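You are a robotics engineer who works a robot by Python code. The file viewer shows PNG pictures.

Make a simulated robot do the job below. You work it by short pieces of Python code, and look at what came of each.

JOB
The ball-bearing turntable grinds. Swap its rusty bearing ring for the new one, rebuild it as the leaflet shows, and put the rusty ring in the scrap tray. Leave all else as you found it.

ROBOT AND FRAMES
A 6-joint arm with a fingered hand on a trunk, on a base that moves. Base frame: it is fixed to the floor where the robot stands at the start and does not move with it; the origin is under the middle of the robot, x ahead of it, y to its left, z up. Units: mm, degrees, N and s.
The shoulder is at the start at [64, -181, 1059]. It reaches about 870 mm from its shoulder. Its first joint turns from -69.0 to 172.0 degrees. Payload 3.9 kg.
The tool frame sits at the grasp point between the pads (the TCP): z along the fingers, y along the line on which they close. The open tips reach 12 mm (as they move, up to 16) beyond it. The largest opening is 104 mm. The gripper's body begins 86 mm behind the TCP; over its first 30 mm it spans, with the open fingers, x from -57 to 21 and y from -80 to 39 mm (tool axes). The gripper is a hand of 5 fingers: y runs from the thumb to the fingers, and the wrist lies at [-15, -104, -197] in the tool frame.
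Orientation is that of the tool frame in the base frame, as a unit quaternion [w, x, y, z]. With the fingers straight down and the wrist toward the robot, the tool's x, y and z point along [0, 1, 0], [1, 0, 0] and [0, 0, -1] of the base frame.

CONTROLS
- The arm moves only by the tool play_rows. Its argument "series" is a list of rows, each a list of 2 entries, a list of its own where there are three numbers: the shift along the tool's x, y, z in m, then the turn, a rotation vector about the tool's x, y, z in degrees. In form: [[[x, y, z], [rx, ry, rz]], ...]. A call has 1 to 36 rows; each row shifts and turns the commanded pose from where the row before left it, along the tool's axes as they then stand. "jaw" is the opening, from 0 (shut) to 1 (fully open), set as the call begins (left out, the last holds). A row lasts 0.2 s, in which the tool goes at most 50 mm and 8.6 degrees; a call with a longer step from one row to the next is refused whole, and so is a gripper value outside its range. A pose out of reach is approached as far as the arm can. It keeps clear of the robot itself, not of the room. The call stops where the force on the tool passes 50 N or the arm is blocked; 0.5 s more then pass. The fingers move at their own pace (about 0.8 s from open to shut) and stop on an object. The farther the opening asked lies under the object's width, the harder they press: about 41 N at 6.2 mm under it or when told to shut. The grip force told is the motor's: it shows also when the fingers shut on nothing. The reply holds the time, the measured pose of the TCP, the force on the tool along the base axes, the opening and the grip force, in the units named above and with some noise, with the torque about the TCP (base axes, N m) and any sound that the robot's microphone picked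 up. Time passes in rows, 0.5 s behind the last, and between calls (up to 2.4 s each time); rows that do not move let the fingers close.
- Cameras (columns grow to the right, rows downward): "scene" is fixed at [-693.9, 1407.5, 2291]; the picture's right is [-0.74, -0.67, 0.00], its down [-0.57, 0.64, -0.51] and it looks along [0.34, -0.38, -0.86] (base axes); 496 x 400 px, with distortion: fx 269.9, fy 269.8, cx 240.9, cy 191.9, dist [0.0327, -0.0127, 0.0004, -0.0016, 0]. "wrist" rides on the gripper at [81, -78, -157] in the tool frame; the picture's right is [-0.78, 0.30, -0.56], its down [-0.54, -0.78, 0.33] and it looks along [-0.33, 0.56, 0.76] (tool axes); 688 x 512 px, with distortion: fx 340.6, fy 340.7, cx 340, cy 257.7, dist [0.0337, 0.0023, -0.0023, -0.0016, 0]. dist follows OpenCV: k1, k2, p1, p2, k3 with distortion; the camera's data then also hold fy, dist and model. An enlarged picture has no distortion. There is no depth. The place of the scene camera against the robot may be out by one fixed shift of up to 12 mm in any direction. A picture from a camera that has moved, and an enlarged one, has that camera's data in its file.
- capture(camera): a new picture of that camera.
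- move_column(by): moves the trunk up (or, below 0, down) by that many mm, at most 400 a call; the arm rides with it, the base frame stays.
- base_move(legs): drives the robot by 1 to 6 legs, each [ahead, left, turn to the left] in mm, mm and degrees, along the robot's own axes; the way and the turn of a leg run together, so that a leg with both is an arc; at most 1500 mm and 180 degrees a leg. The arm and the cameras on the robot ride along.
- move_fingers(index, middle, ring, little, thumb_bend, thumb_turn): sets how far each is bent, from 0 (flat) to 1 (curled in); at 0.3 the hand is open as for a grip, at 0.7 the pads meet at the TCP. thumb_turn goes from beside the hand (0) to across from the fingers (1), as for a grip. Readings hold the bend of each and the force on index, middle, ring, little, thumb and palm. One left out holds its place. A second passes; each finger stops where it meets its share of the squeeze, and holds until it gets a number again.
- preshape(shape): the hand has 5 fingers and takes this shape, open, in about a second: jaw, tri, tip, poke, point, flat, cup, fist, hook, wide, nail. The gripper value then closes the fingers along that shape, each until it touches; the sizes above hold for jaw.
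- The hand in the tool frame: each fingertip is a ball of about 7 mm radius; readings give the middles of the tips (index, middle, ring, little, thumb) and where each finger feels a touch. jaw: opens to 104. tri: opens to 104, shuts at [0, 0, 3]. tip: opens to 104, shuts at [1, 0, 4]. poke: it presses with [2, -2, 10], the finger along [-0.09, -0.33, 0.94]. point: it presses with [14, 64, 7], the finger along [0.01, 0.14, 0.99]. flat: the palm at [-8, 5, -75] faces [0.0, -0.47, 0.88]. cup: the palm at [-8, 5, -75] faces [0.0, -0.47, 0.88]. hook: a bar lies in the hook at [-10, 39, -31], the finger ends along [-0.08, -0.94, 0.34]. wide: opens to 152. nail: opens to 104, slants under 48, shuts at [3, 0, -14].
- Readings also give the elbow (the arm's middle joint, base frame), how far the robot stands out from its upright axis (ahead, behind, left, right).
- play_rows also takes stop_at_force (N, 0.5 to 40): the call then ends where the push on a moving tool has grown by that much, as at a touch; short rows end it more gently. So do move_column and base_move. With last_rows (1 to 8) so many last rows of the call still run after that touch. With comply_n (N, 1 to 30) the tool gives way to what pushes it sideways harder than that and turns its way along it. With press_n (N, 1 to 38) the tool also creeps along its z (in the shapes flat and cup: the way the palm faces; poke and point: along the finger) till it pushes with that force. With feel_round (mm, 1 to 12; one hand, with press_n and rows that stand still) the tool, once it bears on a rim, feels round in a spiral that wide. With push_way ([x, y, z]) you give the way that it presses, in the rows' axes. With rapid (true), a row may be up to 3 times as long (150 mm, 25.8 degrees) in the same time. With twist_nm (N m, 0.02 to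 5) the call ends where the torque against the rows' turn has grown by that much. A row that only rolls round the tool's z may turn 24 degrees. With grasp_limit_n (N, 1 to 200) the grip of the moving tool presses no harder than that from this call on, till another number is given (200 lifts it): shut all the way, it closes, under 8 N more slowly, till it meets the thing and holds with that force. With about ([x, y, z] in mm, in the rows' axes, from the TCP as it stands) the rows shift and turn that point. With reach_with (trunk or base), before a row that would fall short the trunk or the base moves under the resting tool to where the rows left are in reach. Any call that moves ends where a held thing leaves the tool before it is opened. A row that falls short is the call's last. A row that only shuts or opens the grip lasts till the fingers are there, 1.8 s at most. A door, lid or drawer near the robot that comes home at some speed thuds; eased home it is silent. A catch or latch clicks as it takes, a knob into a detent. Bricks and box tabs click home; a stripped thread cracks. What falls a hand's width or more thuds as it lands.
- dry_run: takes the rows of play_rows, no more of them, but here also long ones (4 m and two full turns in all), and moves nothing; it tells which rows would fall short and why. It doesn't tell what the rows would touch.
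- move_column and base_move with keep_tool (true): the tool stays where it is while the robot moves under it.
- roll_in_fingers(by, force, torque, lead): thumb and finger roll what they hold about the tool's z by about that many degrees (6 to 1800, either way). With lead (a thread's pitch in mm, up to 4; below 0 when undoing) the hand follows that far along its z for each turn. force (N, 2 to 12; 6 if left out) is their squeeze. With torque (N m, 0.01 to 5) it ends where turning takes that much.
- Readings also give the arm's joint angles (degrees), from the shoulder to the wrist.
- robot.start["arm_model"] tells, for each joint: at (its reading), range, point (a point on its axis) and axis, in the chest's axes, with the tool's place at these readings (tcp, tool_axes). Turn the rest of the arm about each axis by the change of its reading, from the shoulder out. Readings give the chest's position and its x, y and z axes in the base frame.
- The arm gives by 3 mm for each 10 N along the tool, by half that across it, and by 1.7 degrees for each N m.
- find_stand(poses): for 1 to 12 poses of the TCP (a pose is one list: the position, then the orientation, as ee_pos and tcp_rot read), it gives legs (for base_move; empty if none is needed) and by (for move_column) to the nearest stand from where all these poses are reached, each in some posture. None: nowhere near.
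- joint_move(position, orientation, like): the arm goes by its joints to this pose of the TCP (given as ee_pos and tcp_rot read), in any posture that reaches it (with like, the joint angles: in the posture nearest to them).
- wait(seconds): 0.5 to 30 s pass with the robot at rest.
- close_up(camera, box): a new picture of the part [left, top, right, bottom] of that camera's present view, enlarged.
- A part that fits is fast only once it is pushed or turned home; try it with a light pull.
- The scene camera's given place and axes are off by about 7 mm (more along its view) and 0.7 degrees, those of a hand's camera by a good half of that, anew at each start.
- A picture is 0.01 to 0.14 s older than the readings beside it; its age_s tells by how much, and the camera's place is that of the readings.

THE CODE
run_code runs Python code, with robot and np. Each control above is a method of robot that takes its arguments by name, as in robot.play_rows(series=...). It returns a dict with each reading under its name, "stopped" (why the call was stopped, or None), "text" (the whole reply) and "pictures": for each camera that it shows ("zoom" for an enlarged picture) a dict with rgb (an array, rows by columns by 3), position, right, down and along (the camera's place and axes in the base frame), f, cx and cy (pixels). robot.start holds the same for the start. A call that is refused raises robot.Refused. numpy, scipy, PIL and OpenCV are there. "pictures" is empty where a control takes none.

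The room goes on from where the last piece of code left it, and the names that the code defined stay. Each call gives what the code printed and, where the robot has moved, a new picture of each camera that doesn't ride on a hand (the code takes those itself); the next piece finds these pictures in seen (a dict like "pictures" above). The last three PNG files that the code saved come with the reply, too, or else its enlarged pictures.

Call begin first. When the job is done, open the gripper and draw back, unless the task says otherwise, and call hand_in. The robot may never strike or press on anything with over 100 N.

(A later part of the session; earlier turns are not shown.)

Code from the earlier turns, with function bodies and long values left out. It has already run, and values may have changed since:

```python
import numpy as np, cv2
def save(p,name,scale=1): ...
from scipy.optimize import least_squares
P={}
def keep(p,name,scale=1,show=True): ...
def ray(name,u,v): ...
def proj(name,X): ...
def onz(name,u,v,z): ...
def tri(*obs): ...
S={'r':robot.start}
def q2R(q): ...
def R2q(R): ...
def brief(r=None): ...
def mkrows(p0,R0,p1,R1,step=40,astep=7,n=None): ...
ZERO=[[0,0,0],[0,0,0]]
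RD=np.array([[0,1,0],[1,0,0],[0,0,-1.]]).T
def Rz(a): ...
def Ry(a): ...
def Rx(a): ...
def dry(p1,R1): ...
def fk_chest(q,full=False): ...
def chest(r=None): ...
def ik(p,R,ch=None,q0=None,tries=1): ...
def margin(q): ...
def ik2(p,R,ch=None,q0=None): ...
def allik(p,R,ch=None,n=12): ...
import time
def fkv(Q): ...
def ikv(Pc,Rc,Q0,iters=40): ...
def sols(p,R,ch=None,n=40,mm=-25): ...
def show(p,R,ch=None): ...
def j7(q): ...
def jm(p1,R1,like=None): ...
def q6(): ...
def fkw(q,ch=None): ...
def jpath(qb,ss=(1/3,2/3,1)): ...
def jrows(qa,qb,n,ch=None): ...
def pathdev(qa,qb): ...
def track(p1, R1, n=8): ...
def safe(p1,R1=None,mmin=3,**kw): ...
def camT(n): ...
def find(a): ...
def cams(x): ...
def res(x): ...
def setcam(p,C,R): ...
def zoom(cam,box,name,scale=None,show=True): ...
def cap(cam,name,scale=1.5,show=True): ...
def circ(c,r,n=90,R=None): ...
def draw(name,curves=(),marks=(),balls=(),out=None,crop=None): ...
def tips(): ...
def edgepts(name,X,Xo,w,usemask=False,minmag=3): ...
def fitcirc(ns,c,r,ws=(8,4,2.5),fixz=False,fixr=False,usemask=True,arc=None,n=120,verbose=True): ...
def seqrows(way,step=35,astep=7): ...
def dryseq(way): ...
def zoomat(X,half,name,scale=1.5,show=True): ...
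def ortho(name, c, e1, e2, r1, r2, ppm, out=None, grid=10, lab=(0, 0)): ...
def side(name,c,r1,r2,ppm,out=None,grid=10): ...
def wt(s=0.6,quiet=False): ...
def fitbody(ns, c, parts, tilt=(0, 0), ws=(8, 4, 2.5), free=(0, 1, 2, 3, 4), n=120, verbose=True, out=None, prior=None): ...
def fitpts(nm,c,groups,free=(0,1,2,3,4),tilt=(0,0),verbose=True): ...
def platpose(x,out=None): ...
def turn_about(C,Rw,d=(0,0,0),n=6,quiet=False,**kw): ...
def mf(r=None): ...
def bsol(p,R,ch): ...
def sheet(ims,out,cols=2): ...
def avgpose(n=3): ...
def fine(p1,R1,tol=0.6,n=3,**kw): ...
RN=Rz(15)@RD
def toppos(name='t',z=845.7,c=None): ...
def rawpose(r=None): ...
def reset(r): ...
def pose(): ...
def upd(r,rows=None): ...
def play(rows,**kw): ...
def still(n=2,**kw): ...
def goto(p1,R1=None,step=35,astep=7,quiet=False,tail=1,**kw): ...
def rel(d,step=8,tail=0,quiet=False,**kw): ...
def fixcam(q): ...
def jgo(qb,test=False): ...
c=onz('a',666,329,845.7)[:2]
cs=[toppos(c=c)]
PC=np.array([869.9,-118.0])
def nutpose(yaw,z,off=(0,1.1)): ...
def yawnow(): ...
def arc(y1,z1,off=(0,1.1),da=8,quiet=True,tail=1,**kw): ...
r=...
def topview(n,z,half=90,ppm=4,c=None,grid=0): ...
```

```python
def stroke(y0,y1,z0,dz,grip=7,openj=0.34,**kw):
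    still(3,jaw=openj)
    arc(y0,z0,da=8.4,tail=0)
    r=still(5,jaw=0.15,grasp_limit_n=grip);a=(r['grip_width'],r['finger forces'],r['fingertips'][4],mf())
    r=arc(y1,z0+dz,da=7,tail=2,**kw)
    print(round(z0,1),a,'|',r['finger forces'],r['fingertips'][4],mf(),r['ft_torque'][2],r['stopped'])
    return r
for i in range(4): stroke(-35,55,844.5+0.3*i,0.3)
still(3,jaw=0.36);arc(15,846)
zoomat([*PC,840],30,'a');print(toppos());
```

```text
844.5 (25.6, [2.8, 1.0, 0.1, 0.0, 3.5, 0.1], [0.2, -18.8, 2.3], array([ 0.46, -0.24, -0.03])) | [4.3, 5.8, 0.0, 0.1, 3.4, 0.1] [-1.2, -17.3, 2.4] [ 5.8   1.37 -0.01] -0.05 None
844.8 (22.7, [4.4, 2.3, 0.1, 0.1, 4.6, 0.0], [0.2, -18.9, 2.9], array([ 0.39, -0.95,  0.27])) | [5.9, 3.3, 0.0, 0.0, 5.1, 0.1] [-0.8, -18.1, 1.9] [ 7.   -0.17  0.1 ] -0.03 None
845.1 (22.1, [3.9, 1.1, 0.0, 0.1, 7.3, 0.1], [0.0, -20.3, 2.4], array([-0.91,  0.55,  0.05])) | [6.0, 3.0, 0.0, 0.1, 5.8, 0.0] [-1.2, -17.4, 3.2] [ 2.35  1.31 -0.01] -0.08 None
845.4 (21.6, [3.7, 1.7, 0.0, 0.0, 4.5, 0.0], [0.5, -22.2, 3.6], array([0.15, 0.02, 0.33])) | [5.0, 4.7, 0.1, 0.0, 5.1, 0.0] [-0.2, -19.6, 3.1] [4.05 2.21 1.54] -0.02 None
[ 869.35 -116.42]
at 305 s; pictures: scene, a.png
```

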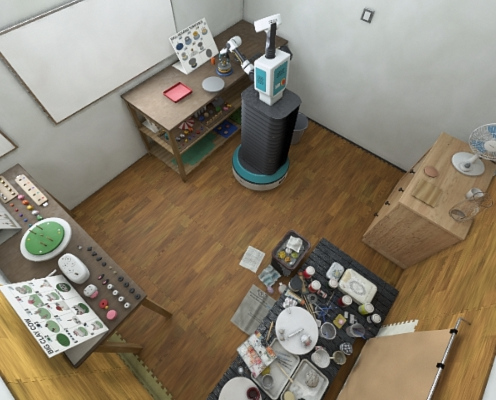

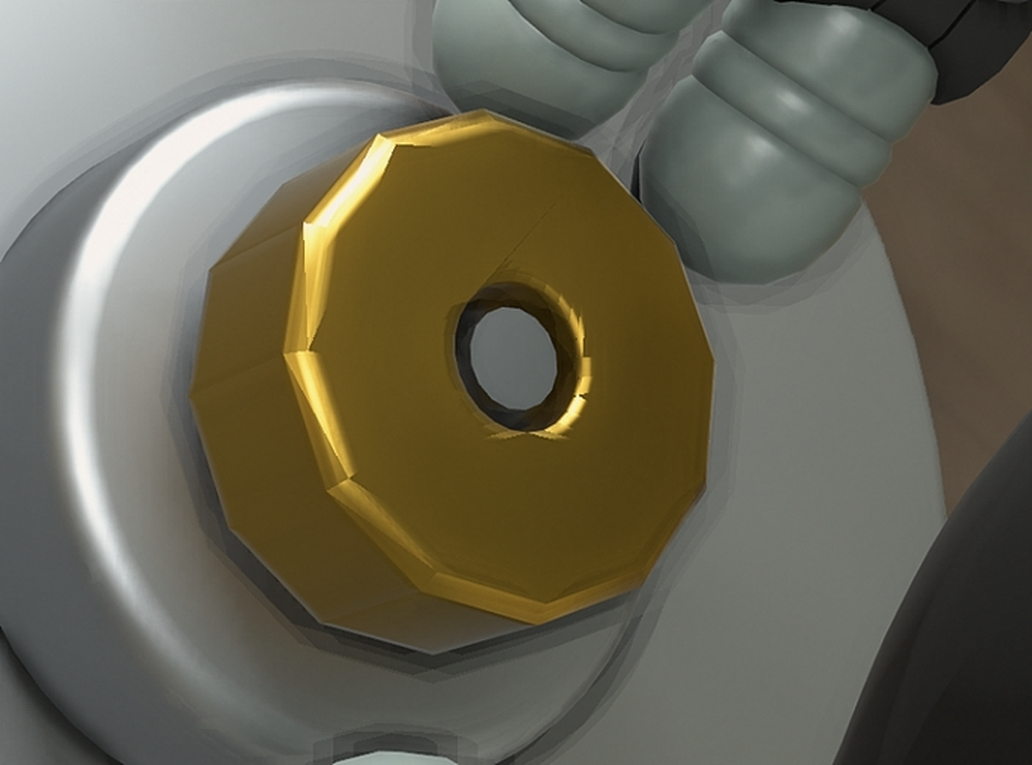

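```python
PC=np.array([869.4,-117.0]);NS=[4.5]   # strokes of 90 degrees done so far
def recentre(f,ang,g=0.16):
    global PC
    dc=np.linalg.solve(np.eye(2)-Rz(ang)[:2,:2],np.array(f[:2])*g);PC=PC+np.clip(dc,-0.8,0.8)
def undo(n):
    for i in range(n):
        z0=844.7+NS[0]*1.25/4
        still(3,jaw=0.34);arc(-35,z0,da=8.4,tail=0)
        r=still(7,jaw=0.15,grasp_limit_n=7);w=r['grip_width']
        if not 19<w<28: print('odd grip',w);return 'odd'
        r=arc(55,z0+0.31,da=7,tail=3);f=mf();tq=r['ft_torque'][2];NS[0]+=1
        if r['stopped']: return 'stopped'
        recentre(f,90)
        r=rel([0,0,1.5],tail=3,quiet=True);fz=mf()[2]
        print(NS[0],round(z0,1),w,f,tq,'pull',fz,PC)
        if fz>-1.5:
            r=rel([0,0,1.5],tail=3,quiet=True);fz=mf()[2];print('   pull2',fz)
            if fz>-1.5: return 'free?'
            rel([0,0,-1.5],quiet=True)
        rel([0,0,-1.5],quiet=True)
t=time.time();print(undo(10),time.time()-t)
zoomat([*PC,845],30,'a');
```

```text
5.5 846.1 22.6 [1.59 6.48 1.45] -0.05 pull 0.13 [ 869.01 -116.35]
   pull2 -2.61
6.5 846.4 23.1 [ 5.49 -1.89  0.12] -0.03 pull -2.16 [ 869.6  -116.07]
7.5 846.7 21.9 [2.95 1.61 0.41] -0.04 pull -1.08 [ 869.71 -115.7 ]
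   pull2 -2.9
8.5 847.0 23.5 [0.86 2.48 0.75] -0.01 pull 0.24 [ 869.58 -115.43]
   pull2 -2.51
9.5 847.4 24.2 [-1.24  3.43  0.62] -0.01 pull -2.11 [ 869.2  -115.26]
10.5 847.7 22.7 [-1.35  2.45  2.63] 0.01 pull 1.17 [ 868.9  -115.17]
   pull2 -0.7
free? 174.25374460220337
at 377 s; pictures: scene, a.png
```

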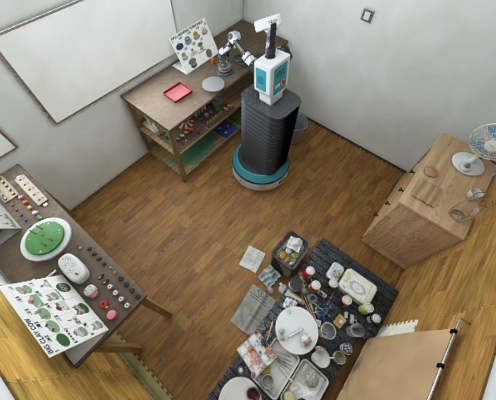

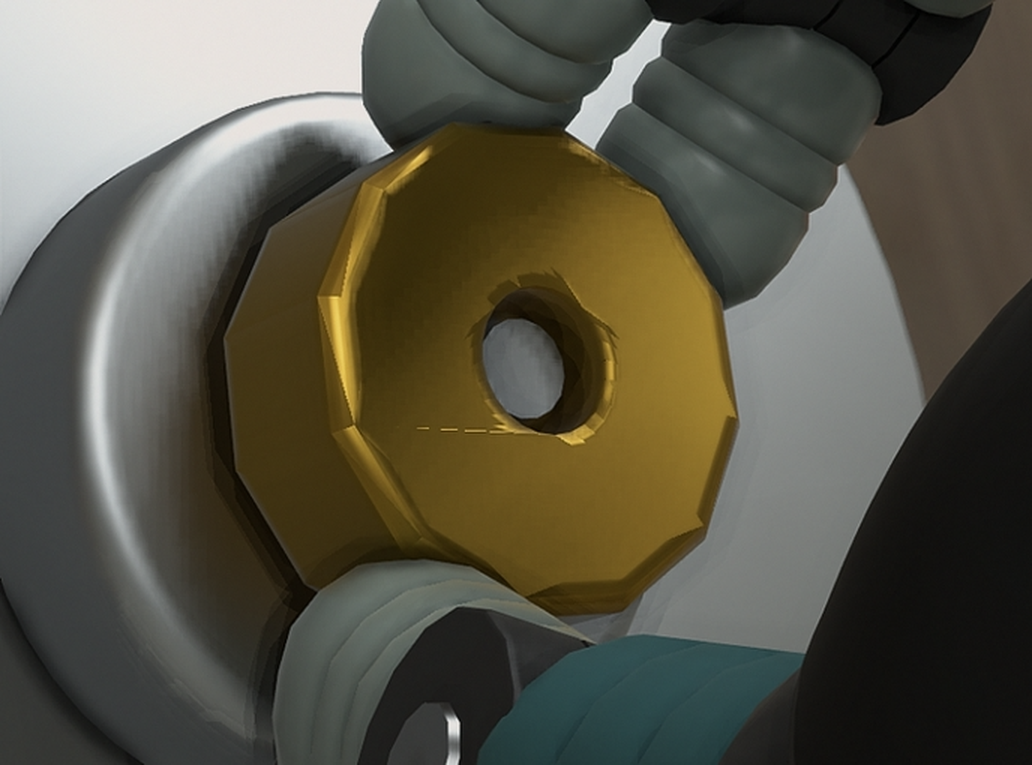

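```python
c=onz('a',522,368,845.7);o,d=ray('a',546,360);s_=((c-o)[:2]@d[:2])/(d[:2]@d[:2]);print(c,o+d*s_)
rel([0,0,-3],quiet=True)
def undo(n,pull=False):
    for i in range(n):
        z0=844.7+NS[0]*1.25/4
        still(2,jaw=0.34);arc(-38,z0,da=8.4,tail=0)
        r=still(6,jaw=0.15,grasp_limit_n=7);w=r['grip_width']
        if not 19<w<28: print('odd grip',w);return 'odd'
        r=arc(57,z0+0.33,da=8,tail=3);f=mf();tq=r['ft_torque'][2];NS[0]+=95/90
        if r['stopped']: return 'stopped'
        recentre(f,95,0.1)
        print(round(NS[0],1),round(z0,1),w,f,tq,PC)
t=time.time();print(undo(11),time.time()-t)
zoomat([*PC,848],30,'a')
```

```text
[ 869.1  -114.32  845.7 ] [ 869.11 -114.37  848.2 ]
11.6 848.0 24.6 [ 4.12  2.03 -0.15] -0.03 [ 869.01 -114.88]
12.6 848.3 23.0 [2.16 1.48 0.25] -0.03 [ 869.05 -114.71]
13.7 848.6 22.5 [ 1.19  1.33 -0.03] -0.04 [ 869.05 -114.59]
14.7 849.0 21.6 [-0.34  1.05 -0.04] -0.05 [ 868.99 -114.55]
15.8 849.3 21.9 [-0.89  3.11 -0.13] -0.01 [ 868.8  -114.44]
16.8 849.6 24.3 [-1.15  1.31 -0.14] -0.02 [ 868.68 -114.42]
17.9 850.0 23.7 [0.43 0.21 0.26] 0.03 [ 868.69 -114.39]
18.9 850.3 23.5 [ 1.99  1.25 -0.32] 0.02 [ 868.74 -114.24]
20.0 850.6 22.3 [-2.11  2.14  0.02] -0.01 [ 868.53 -114.23]
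21.1 851.0 23.8 [-0.2   1.72  0.25] 0.01 [ 868.44 -114.15]
22.1 851.3 22.1 [-0.01  2.91 -0.91] 0.03 [ 868.31 -114.01]
None 237.4850811958313
at 483 s; pictures: scene, a.png
```

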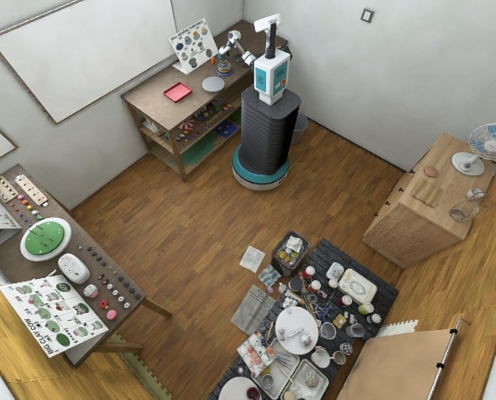

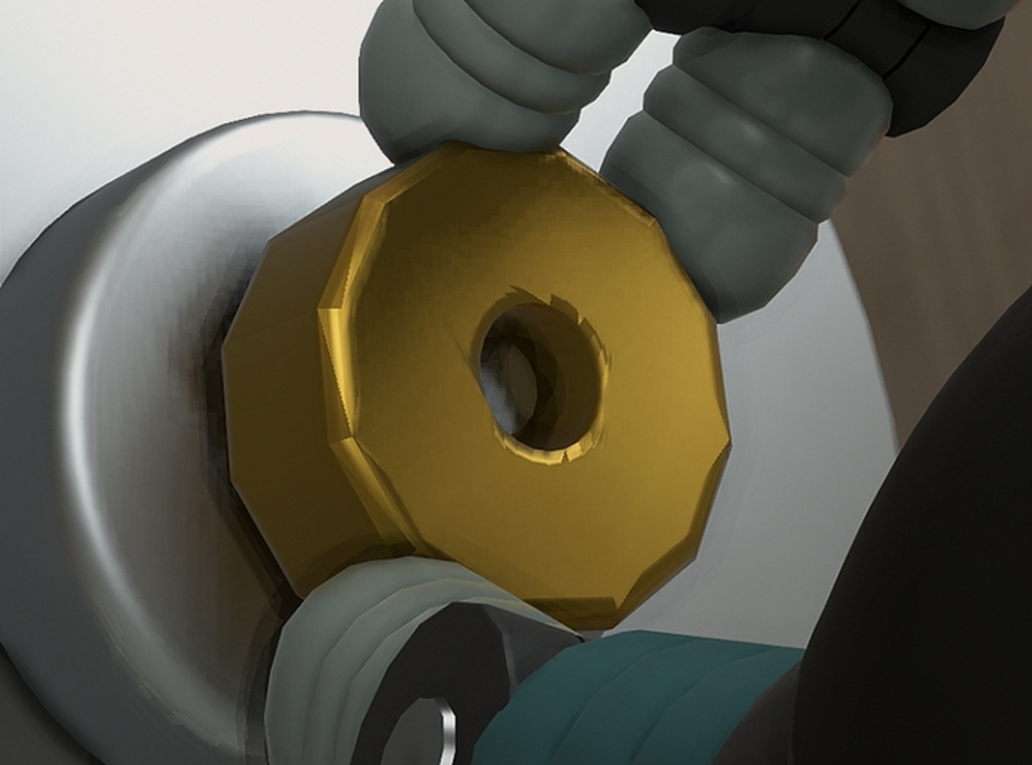

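```python
def nutrise(name='t'):
    zoomat([*PC,850],25,name,1.5,show=False)
    o,d=P[name]['position'],None
    x=fitcirc([name],[*PC,pose()[0][2]-1],4.35,ws=(25,10,4),fixr=True,fixz=True,n=40,verbose=False)
    return x
def undo(n,pull=True):
    for i in range(n):
        z0=844.7+NS[0]*1.05/4
        still(2,jaw=0.34);arc(-38,z0,da=8.4,tail=0)
        r=still(6,jaw=0.15,grasp_limit_n=7);w=r['grip_width']
        if not 19<w<28: print('odd grip',w);return 'odd'
        r=arc(57,z0+0.3,da=8,tail=3);f=mf();tq=r['ft_torque'][2];NS[0]+=95/90
        if r['stopped']: return 'stopped'
        recentre(f,95,0.1)
        r=rel([0,0,2.5],tail=4,quiet=True);fz=mf()[2]
        print(round(NS[0],1),round(z0,1),w,f,tq,PC,'pull',fz)
        if fz>-1.3 and fz-f[2]>-1.3: return 'free?'
        rel([0,0,-2.5],quiet=True)
t=time.time();print(undo(10),time.time()-t)
zoomat([*PC,850],30,'a');
```

```text
23.2 850.5 21.5 [-0.47  1.28  0.19] 0.02 [ 868.23 -113.96] pull -0.54
free? 27.40606427192688
at 494 s; pictures: scene, a.png
```

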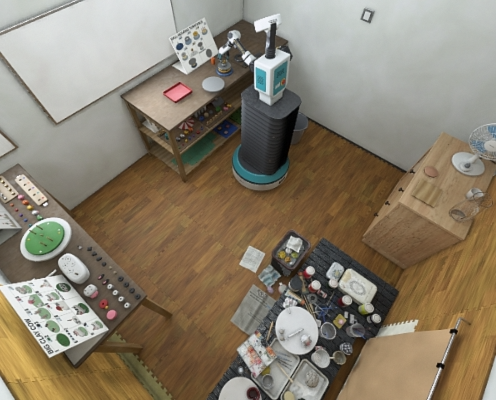

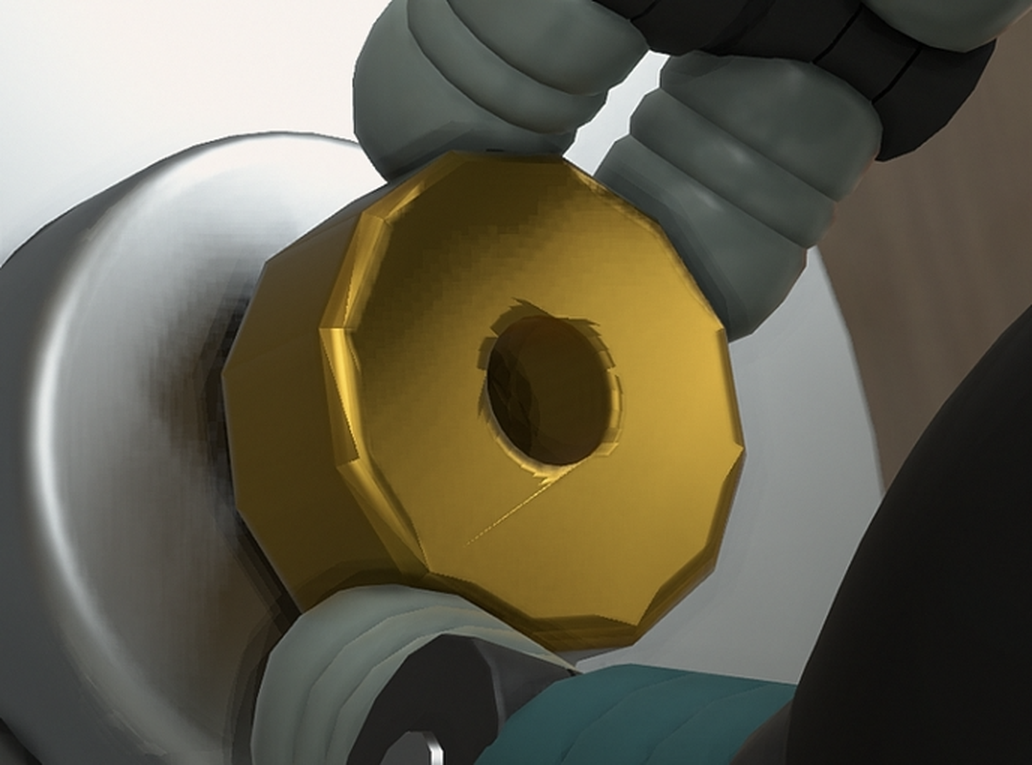

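```python
for i in range(3):
    r=rel([0,0,2.5],step=1.3,tail=3,quiet=True);print(pose()[0],mf(),r['grip_width'],r['finger forces'])
    if mf()[2]<-2.5: break
else:
    r=rel([0,0,22],step=5,tail=3,quiet=True);print(pose()[0],mf(),r['grip_width'],r['finger forces'],r['touch'])
zoomat([*PC,855],55,'a');
```

```text
[ 867.57 -114.81  855.66] [-0.22 -0.2  -0.55] 22.1 [3.5, 3.2, 0.1, 0.0, 6.2, 0.0]
[ 867.63 -114.99  857.96] [-0.18 -0.47 -0.26] 22.1 [3.5, 3.3, 0.0, 0.0, 6.1, 0.0]
[ 867.76 -115.13  860.51] [-0.21 -0.2  -0.33] 22.1 [3.5, 3.3, 0.0, 0.1, 6.1, 0.1]
[ 867.47 -114.65  882.3 ] [-0.22 -0.13 -0.63] 22.1 [3.5, 3.4, 0.0, 0.1, 6.1, 0.0] [[6.2, 14.4, 3.9], [-6.8, 13.8, 4.1], None, None, [0.1, -13.5, 2.7]]
at 499 s; pictures: scene, a.png
```

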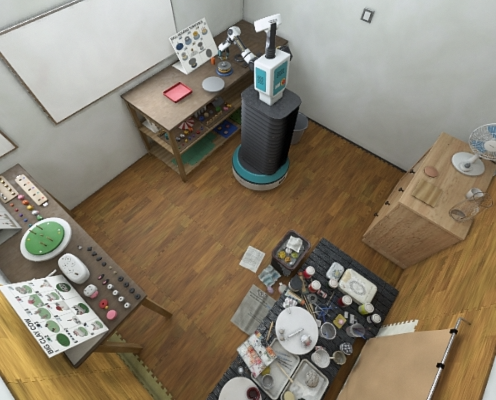

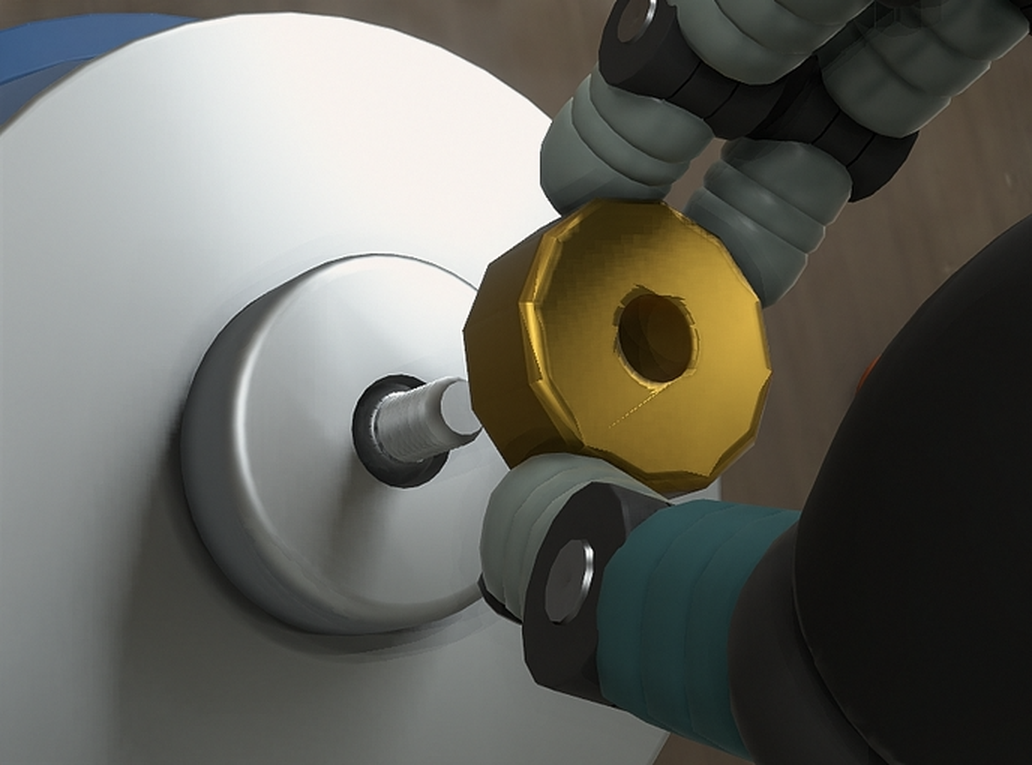

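```python
def touchdown(zmin,force=2.0,step=1.5):
    r=goto([*pose()[0][:2],zmin],None,step=step,quiet=True,tail=0,stop_at_force=force)
    return r
NUTP=np.array([775,-212.])
safe([800,-190,885],RD,quiet=True);safe([*NUTP,860],RD,quiet=True);safe([*NUTP,784],RD,step=15,quiet=True)
r=touchdown(766);wt();print(pose()[0],S['r']['touch'])
```

```text
t 506.4 pos [773.8, -212.4, 770.7] q [0.0, 0.707, 0.707, 0.001] F [-0.7, -0.7, -0.3] T [-0.01, 0.01, -0.01] w 22.1 gf 6.8 ff [4.5, 3.2, 0.0, 0.0, 6.2, 0.0] STOP stopped in row 11: the force on the tool changed by as much as was asked; the commanded pose now lies on the row's line, as far along as the tool got
t 507.0 pos [773.7, -212.4, 770.7] q [0.0, 0.708, 0.707, 0.001] F [1.1, -1.4, 0.0] T [0.0, 0.0, 0.0] w 22.1 gf 6.7 ff [4.2, 3.3, 0.0, 0.1, 6.2, 0.0]  
[ 773.8 -212.4  770.7] [[6.5, 14.0, 4.6], [-7.0, 14.7, 4.1], None, None, [-0.4, -14.3, 2.8]]
at 507 s; pictures: scene
```

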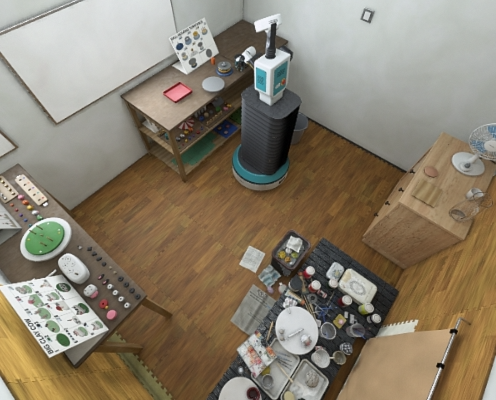

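```python
still(4,jaw=0.36);rel([0,0,30],step=10,quiet=True);still(2,jaw=0.6)
zoomat([*NUTP,771],40,'nutp',1,show=False)
safe([800,-190,885],RD,quiet=True)
cs=[];ns=[]
for yaw in (-30,10,50):
    safe([*PC,872],Rz(yaw)@RD,quiet=True,tail=2);cs.append(toppos(f't{yaw}'));zoomat([*PC,830],45,f'u{yaw}',1,show=False);ns.append(f'u{yaw}')
print(cs);x=fitcirc(['t-30','t10','t50'],[*np.mean(cs,0),845.7],2.96,fixr=True,ws=(10,4),n=40)
PC=x[:2].copy()
hb=fitcirc(ns,[*PC,817],21.6,ws=(10,5,3),arc=(0.3,1.1));ht=fitcirc(ns,[*PC,830],21,ws=(10,5,3),arc=(-1.1,-0.3));bo=fitcirc(ns,[*PC,831],6.5,ws=(10,5,3),arc=(-0.3,1.1))
sheet([draw(n,[circ(hb[:3],hb[3],40),circ(ht[:3],ht[3],40),circ(bo[:3],bo[3],20)],out=False) for n in ns]+[P['nutp']['rgb']],'a')
for p1 in ([950,10,775],[950,10,860],[885,-465,792],[885,-465,880]):
    print(p1,[(y,)+tuple(np.round(bsol(p1,Rz(y)@RD,chest())[1:])) for y in (-30,0,30,45)])
```

```text
[array([ 867.05, -114.14]), array([ 867.54, -114.39]), array([ 867.57, -114.23])]
[ 867.37 -114.25  846.03    2.96] n 94 med 0.53
[ 867.59 -114.36  816.96   21.75] n 128 med 0.36
[ 867.53 -114.34  829.32   21.68] n 130 med 0.33
[ 867.47 -114.34  831.16    6.6 ] n 187 med 0.27
[950, 10, 775] [(-30, np.float64(0.0), np.float64(3.0), np.float64(26.0)), (0, np.float64(0.0), np.float64(5.0), np.float64(58.0)), (30, np.float64(0.0), np.float64(11.0), np.float64(47.0)), (45, np.float64(0.0), np.float64(13.0), np.float64(8.0))]
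[950, 10, 860] [(-30, np.float64(0.0), np.float64(1.0), np.float64(55.0)), (0, np.float64(0.0), np.float64(4.0), np.float64(77.0)), (30, np.float64(0.0), np.float64(10.0), np.float64(69.0)), (45, np.float64(0.0), np.float64(12.0), np.float64(50.0))]
[885, -465, 792] [(-30, np.float64(0.0), np.float64(41.0), np.float64(52.0)), (0, np.float64(0.0), np.float64(25.0), np.float64(16.0)), (30, np.float64(54.0), np.float64(-1.0), np.float64(26.0)), (45, np.float64(72.0), np.float64(3.0), np.float64(20.0))]
[885, -465, 880] [(-30, np.float64(0.0), np.float64(43.0), np.float64(65.0)), (0, np.float64(0.0), np.float64(43.0), np.float64(44.0)), (30, np.float64(39.0), np.float64(1.0), np.float64(21.0)), (45, np.float64(60.0), np.float64(6.0), np.float64(15.0))]
at 517 s; pictures: scene, a.png
```

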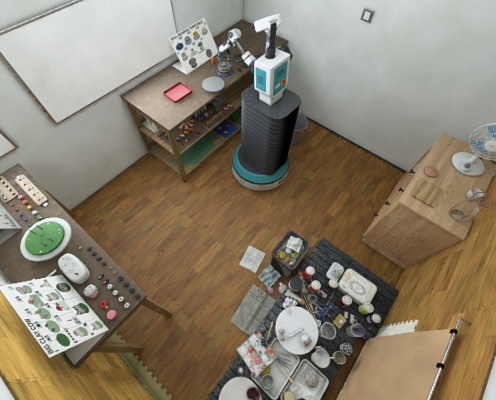

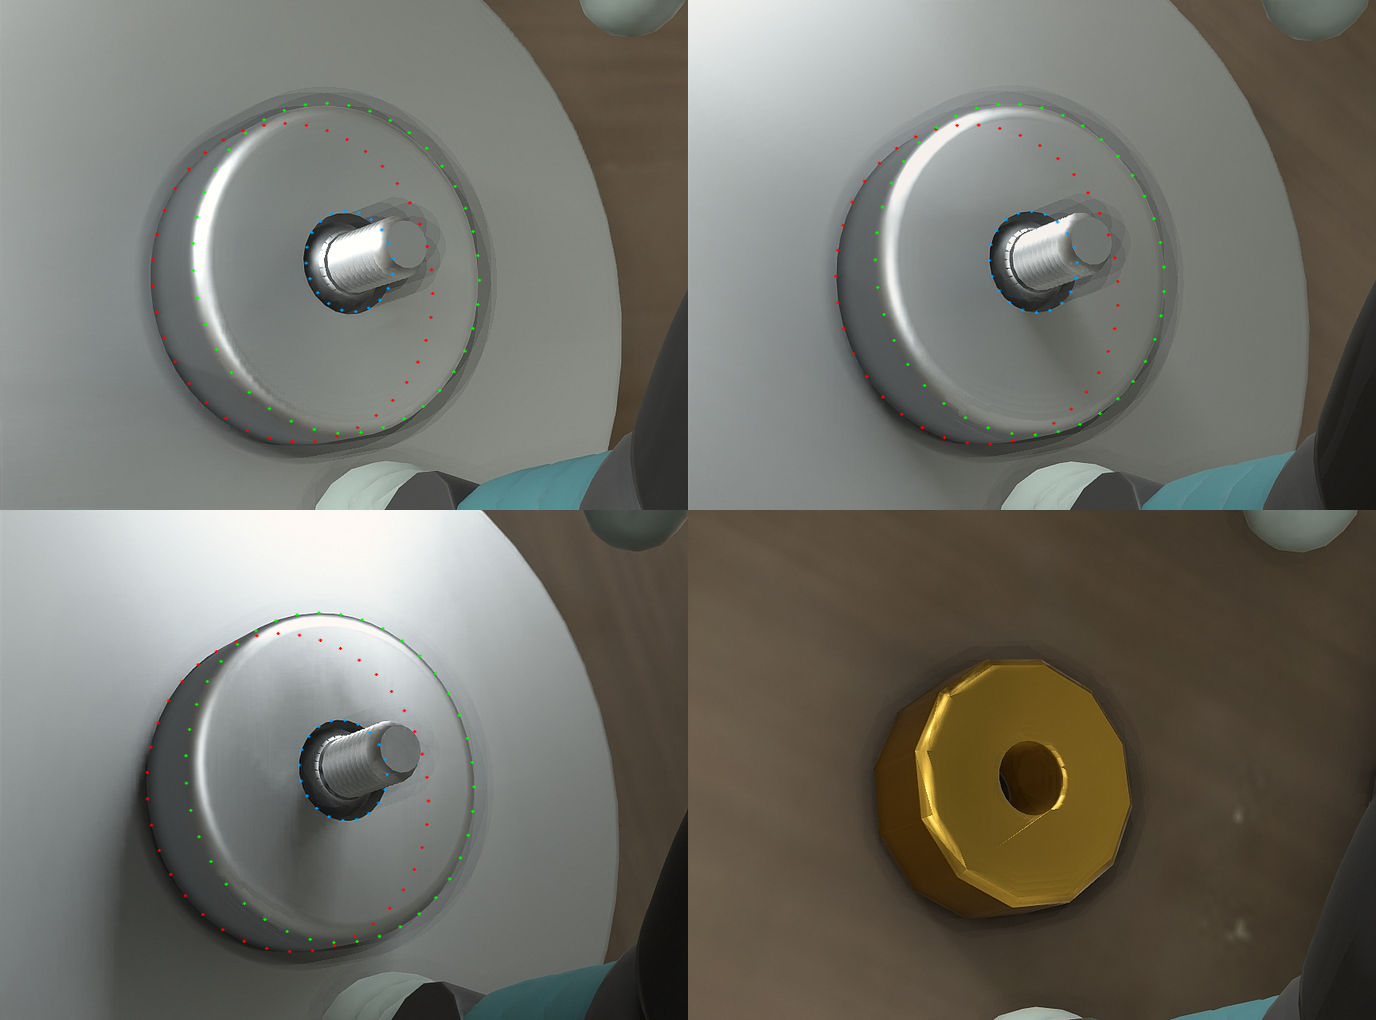

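```python
PC=np.array([867.5,-114.3])
still(2,jaw=0.53)
goto(*nutpose(0,860,(0,0.8)),quiet=True);goto(*nutpose(0,829.3,(0,0.8)),step=4,quiet=True,stop_at_force=3)
r=still(7,jaw=0.2,grasp_limit_n=8);r=still(4,jaw=0.2,grasp_limit_n=18);brief();print(r['touch'],mf())
def easeup(total,step=4,g=0.15,fmax=8,w0=0):
    done=0
    while done<total-0.01:
        f=mf();s=min(step,total-done);r=rel([np.clip(f[0]*g,-0.7,0.7),np.clip(f[1]*g,-0.7,0.7),s],step=3,tail=3,quiet=True);done+=s
        print(pose()[0],mf(),r['ft_torque'],r['grip_width'])
        if mf()[2]<-fmax or r['stopped']: return False
    return True
easeup(16)
zoomat([*PC,820],90,'a');
```

```text
t 524.8 pos [866.3, -112.8, 829.7] q [-0.003, 0.708, 0.706, 0.002] F [1.3, 0.0, 3.9] T [-0.02, -0.04, 0.02] w 35.0 gf 18.0 ff [9.3, 10.0, 0.0, 0.1, 17.4, 0.0]  
[[7.8, 19.8, 4.9], [-7.7, 21.4, 4.6], None, None, [-1.3, -21.8, 3.0]] [1.08 0.03 3.54]
[ 867.7 -111.6  830. ] [ 1.26 -0.05 -3.16] [0.02, 0.0, 0.02] 33.7
[ 867.54 -111.4   834.51] [ 1.43 -1.74 -4.21] [0.0, 0.01, -0.02] 33.8
[ 867.6  -112.3   838.43] [ 0.25 -0.06 -3.35] [-0.03, -0.02, 0.02] 33.8
[ 867.73 -112.23  843.19] [ 0.2  -0.05 -3.47] [-0.03, 0.0, 0.0] 33.5
at 529 s; pictures: scene, a.png
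```

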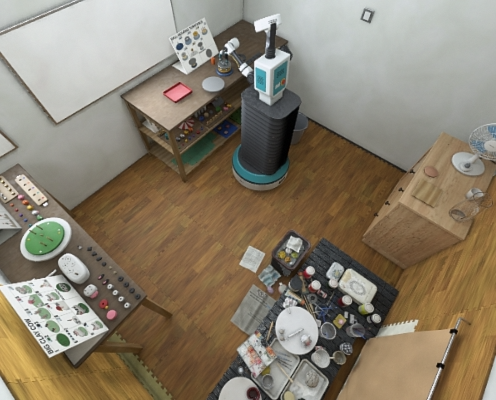

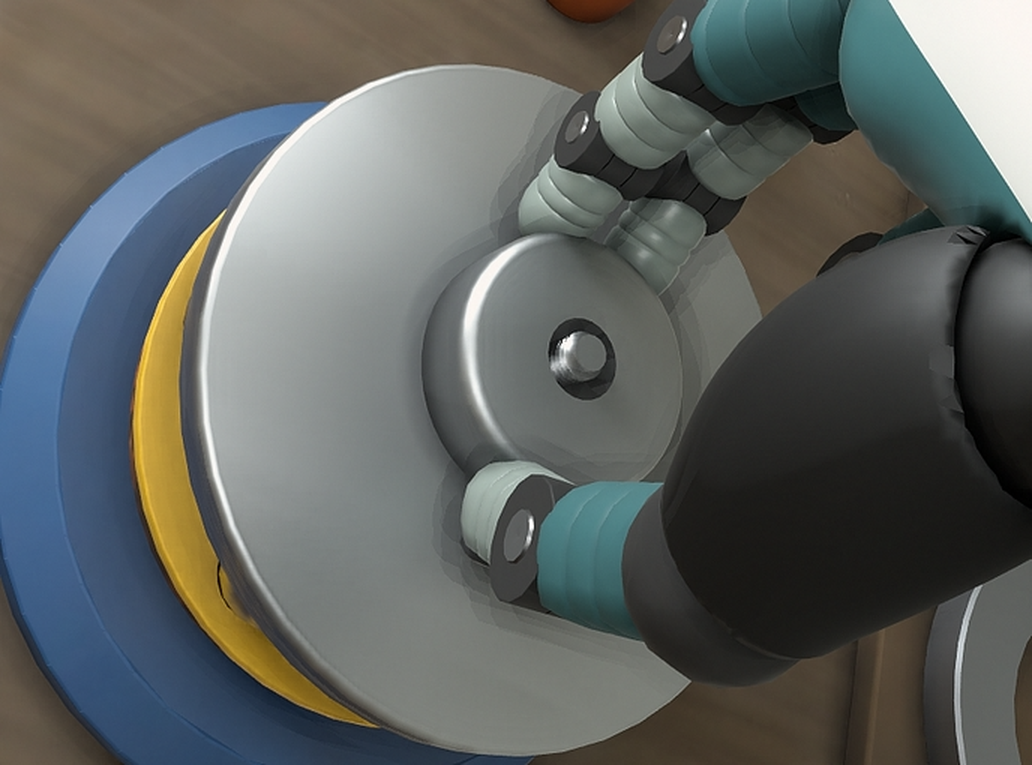

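```python
ok=easeup(16,step=8)
if ok:
    rel([0,0,35],step=6,quiet=True,stop_at_force=3)
    RACEP=np.array([882,-462.])
    safe([870,-300,890],Rz(-12)@RD,step=20,quiet=True);safe([*RACEP,870],Rz(-25)@RD,step=20,quiet=True);safe([*RACEP,800],Rz(-25)@RD,step=12,quiet=True)
    wt();r=touchdown(783,force=3);wt();print(pose()[0],q6())
    cap('wrist','a')
```

```text
[ 867.65 -112.41  851.21] [ 0.87 -0.74 -4.03] [0.01, -0.02, 0.0] 34.0
[ 867.75 -112.67  859.4 ] [-0.37 -0.18 -3.9 ] [0.01, 0.0, -0.01] 33.5
t 541.7 pos [883.2, -461.7, 799.6] q [-0.002, 0.843, 0.538, 0.0] F [-0.1, 0.3, -3.7] T [0.02, 0.0, 0.01] w 33.6 gf 18.1 ff [9.5, 9.1, 0.1, 0.1, 17.0, 0.1]  
t 544.0 pos [882.6, -461.3, 791.6] q [-0.002, 0.842, 0.54, -0.002] F [-1.0, 0.7, -0.9] T [0.02, 0.08, 0.03] w 33.6 gf 18.2 ff [9.3, 9.4, 0.1, 0.0, 17.7, 0.1] STOP stopped in row 9: the force on the tool changed by as much as was asked; the commanded pose now lies on the row's line, as far along as the tool got
t 544.6 pos [882.7, -461.5, 791.7] q [-0.002, 0.842, 0.539, -0.002] F [0.2, 0.2, -1.5] T [0.05, 0.1, -0.04] w 33.1 gf 17.8 ff [8.2, 9.1, 0.0, 0.0, 16.4, 0.1]  
[ 882.6 -461.3  791.6] [ 51.7  26.   47.2  12.3 -59.9   8.6]
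at 545 s; pictures: scene, a.png
```

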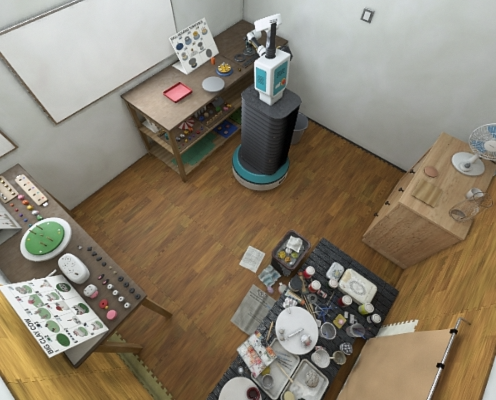

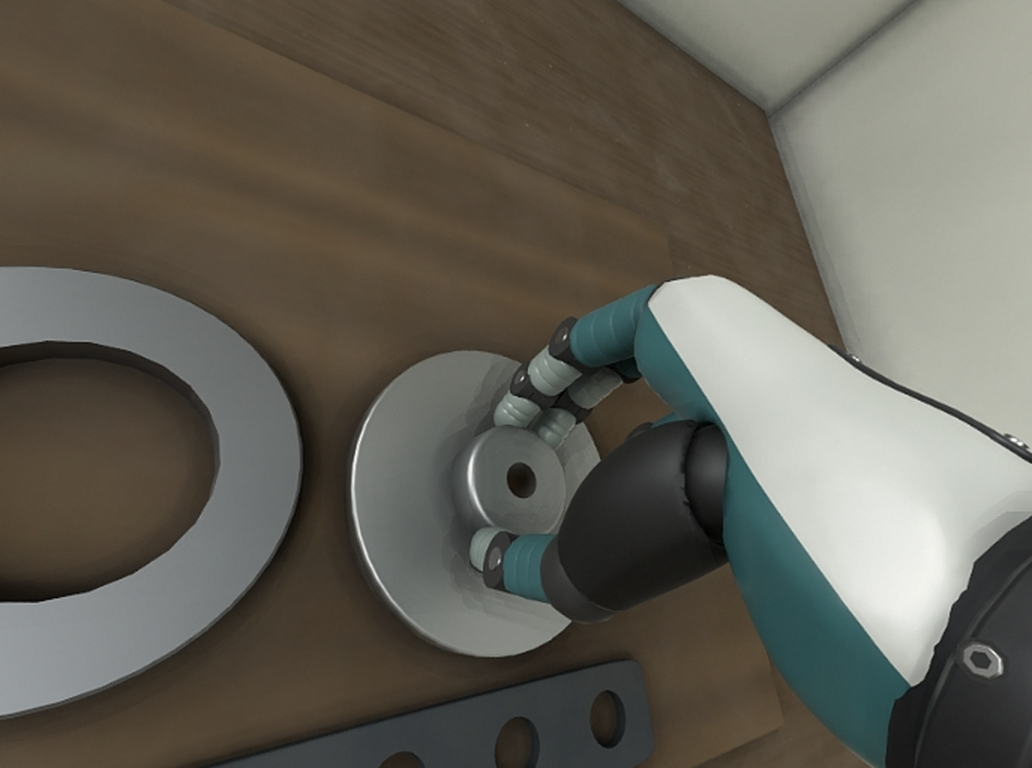

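```python
r=rel([0,0,-1.5],step=0.7,tail=3,quiet=True);print(mf(),r['ft_torque'])
r=still(4,jaw=0.52);print(mf());rel([0,0,40],step=10,quiet=True,tail=2);zoomat([*RACEP,785],80,'racep',1,show=False)
safe([870,-300,890],Rz(-10)@RD,quiet=True)
r=upd(robot.preshape(shape='tip'));still(2,jaw=0.8)
ns=[]
for p1,yaw in (([875,-190,880],0),([860,-150,880],40),([860,-150,880],-25)):
    safe(p1,Rz(yaw)@RD,quiet=True,tail=2);n=f'v{yaw}';zoomat([*PC,800],90,n,1,show=False);ns.append(n)
sheet([P[n]['rgb'] for n in ns]+[P['racep']['rgb']],'a')
sheet([topview(n,796.7,70,5,grid=10) for n in ns[:2]],'b')
```

```text
[ 1.18 -0.42 -0.31] [0.06, 0.09, 0.04]
[ 0.18 -0.08 -0.02]
at 560 s; pictures: scene, a.png, b.png
```

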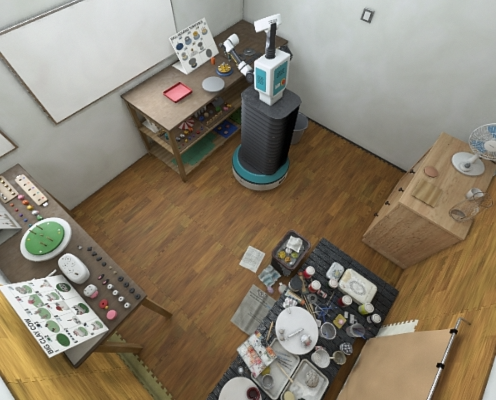

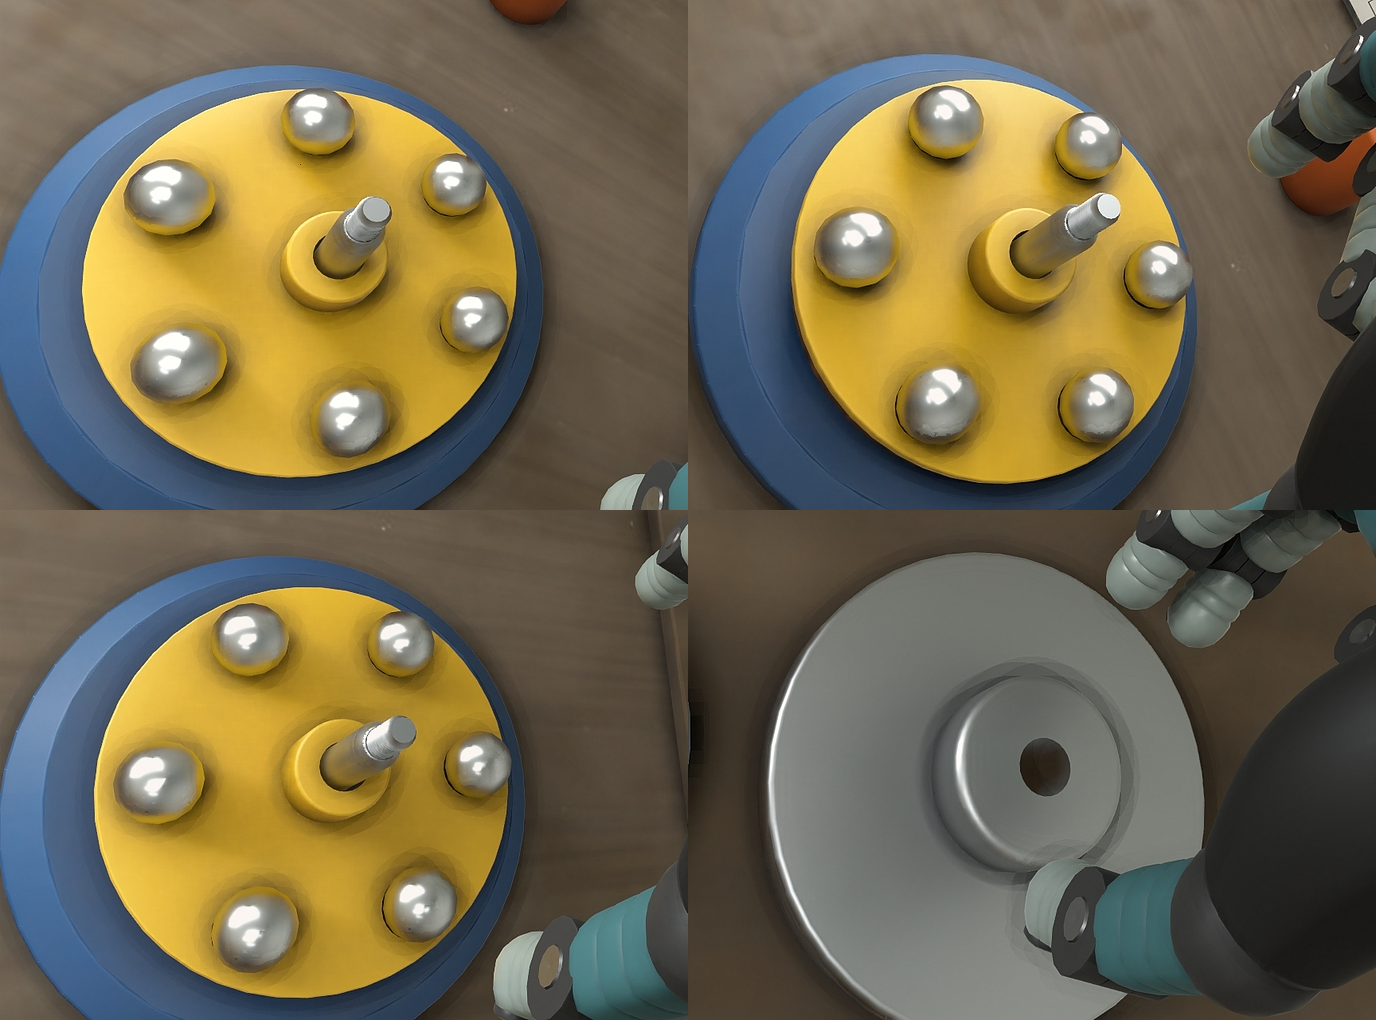

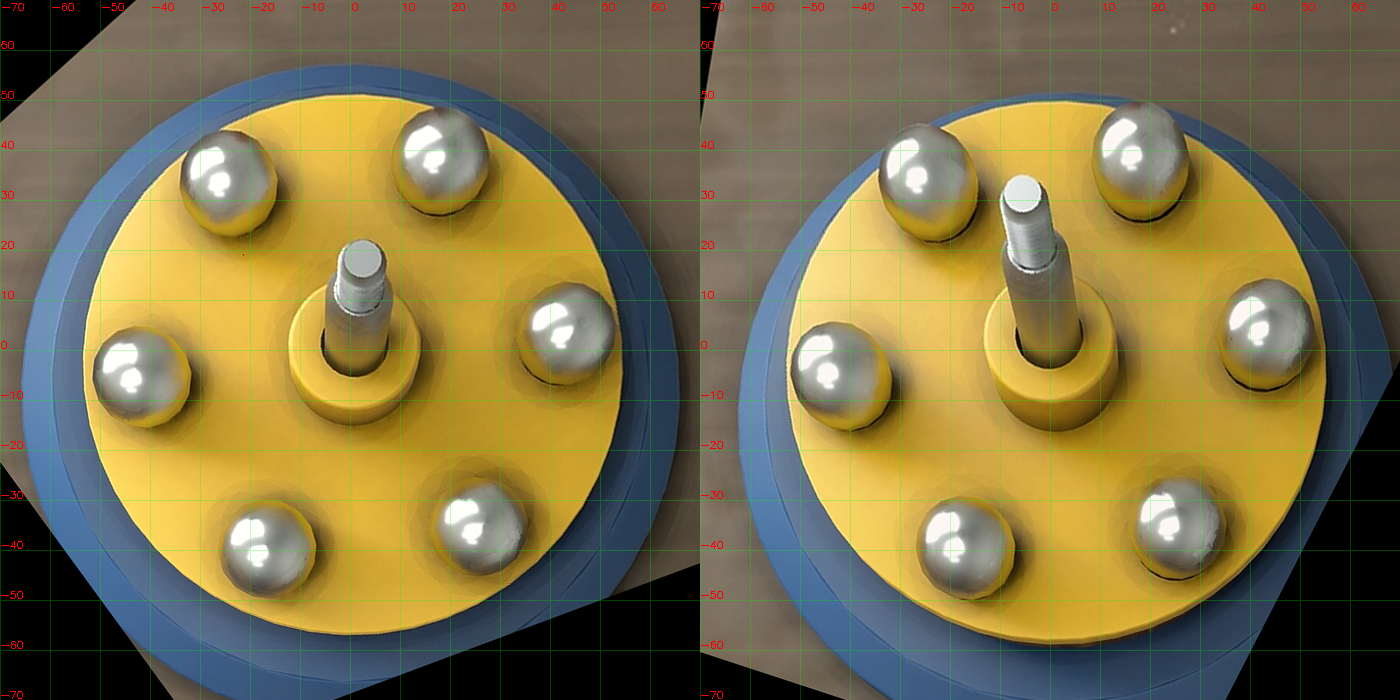

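```python
def sil(nm,c,r,n=48):
    d=np.array(c)-P[nm]['position'];L=np.linalg.norm(d);d/=L;a=np.cross(d,[0.3,0.9,0.1]);a/=np.linalg.norm(a)
    return circ(np.array(c)-d*r*r/L,r*np.sqrt(1-(r/L)**2),n,np.array([a,np.cross(d,a),d]).T)
def fitball(ns,c,r=9.7,free=(0,1,2,3),ws=(8,4,2.5),verbose=True):
    x=np.r_[c,r].astype(float);free=list(free)
    for w in ws:
        D=[(nm,)+edgepts(nm,sil(nm,x[:3],x[3]),sil(nm,x[:3],x[3]),w) for nm in ns]
        def f(y):
            z=x.copy();z[free]=y
            return np.concatenate([(((proj(nm,sil(nm,z[:3],z[3]))+.5)/P[nm]['scale']-.5-E_)*nr).sum(1)[ok] for nm,E_,nr,ok in D])
        s=least_squares(f,x[free],loss='cauchy',f_scale=max(0.5,w/6));x[free]=s.x
    if verbose: print(x,'n',len(s.fun),'med',round(float(np.median(np.abs(s.fun))),2))
    return x
def polar(th,r=42.5): return PC+r*np.array([np.cos(np.radians(th)),np.sin(np.radians(th))])
B=np.array([fitball(ns,[*polar(-85.6+60*k),796.7]) for k in range(6)])
print(B.mean(0),np.linalg.norm(B[:,:2]-B[:,:2].mean(0),axis=1),np.degrees(np.arctan2(*(B[:,:2]-B[:,:2].mean(0)).T[::-1])))
cg=fitcirc(ns,[*PC,790.6],55.3,ws=(8,4,2.5),arc=(-1.1,0));ch_=fitcirc(ns,[*PC,803],13,ws=(8,4,2.5),arc=(-1.1,0.));cb=fitcirc(ns,[*PC,803],6.8,ws=(5,3,2.5),arc=(-0.2,1.1))
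r=upd(robot.preshape(shape='tri'));r=still(5,jaw=0.25);print(r['fingertips'],r['grip_width'])
def gp(c,yaw,z,off=(0,1.4)):
    R=Rz(yaw)@RD;return np.r_[c[:2],z]-R@[off[0],off[1],0],R
safe(*gp(B[0],4,870),quiet=True);safe(*gp(B[0],4,818),step=10,quiet=True,stop_at_force=3,tail=2)
zoomat(B[0,:3],50,'a',show=False);b=fitball(['a'],B[0,:3],B[:,3].mean(),free=(0,1),ws=(15,8,4));draw('a',[sil('a',b[:3],b[3])]);
```

```text
[ 871.07 -157.35  795.83    9.77] n 119 med 0.35
[ 905.9  -132.22  795.51    9.79] n 136 med 0.28
[901.78 -89.67 794.81   9.78] n 136 med 0.43
[862.14 -72.58 796.77   9.71] n 121 med 0.3
[827.77 -97.48 796.93   9.72] n 125 med 0.46
[ 831.6  -138.82  795.91    9.46] n 99 med 0.66
[ 866.71 -114.69  795.96    9.7 ] [42.88 42.93 43.08 42.36 42.57 42.61] [ -84.17  -24.11   35.5    96.19  156.16 -145.5 ]
[ 866.81 -114.83  789.66   55.57] n 165 med 0.28
[ 866.74 -114.66  803.63   12.56] n 151 med 0.44
[ 866.99 -114.78  803.38    6.65] n 204 med 0.45
[[8.1, 19.7, 3.7], [-9.4, 20.1, 4.8], [-24.4, -7.0, -54.6], [-36.3, -8.3, -62.5], [0.3, -20.9, 3.1]] 25.5
[ 871.49 -157.31  795.83    9.7 ] n 41 med 0.68
at 568 s; pictures: scene, a.png
```

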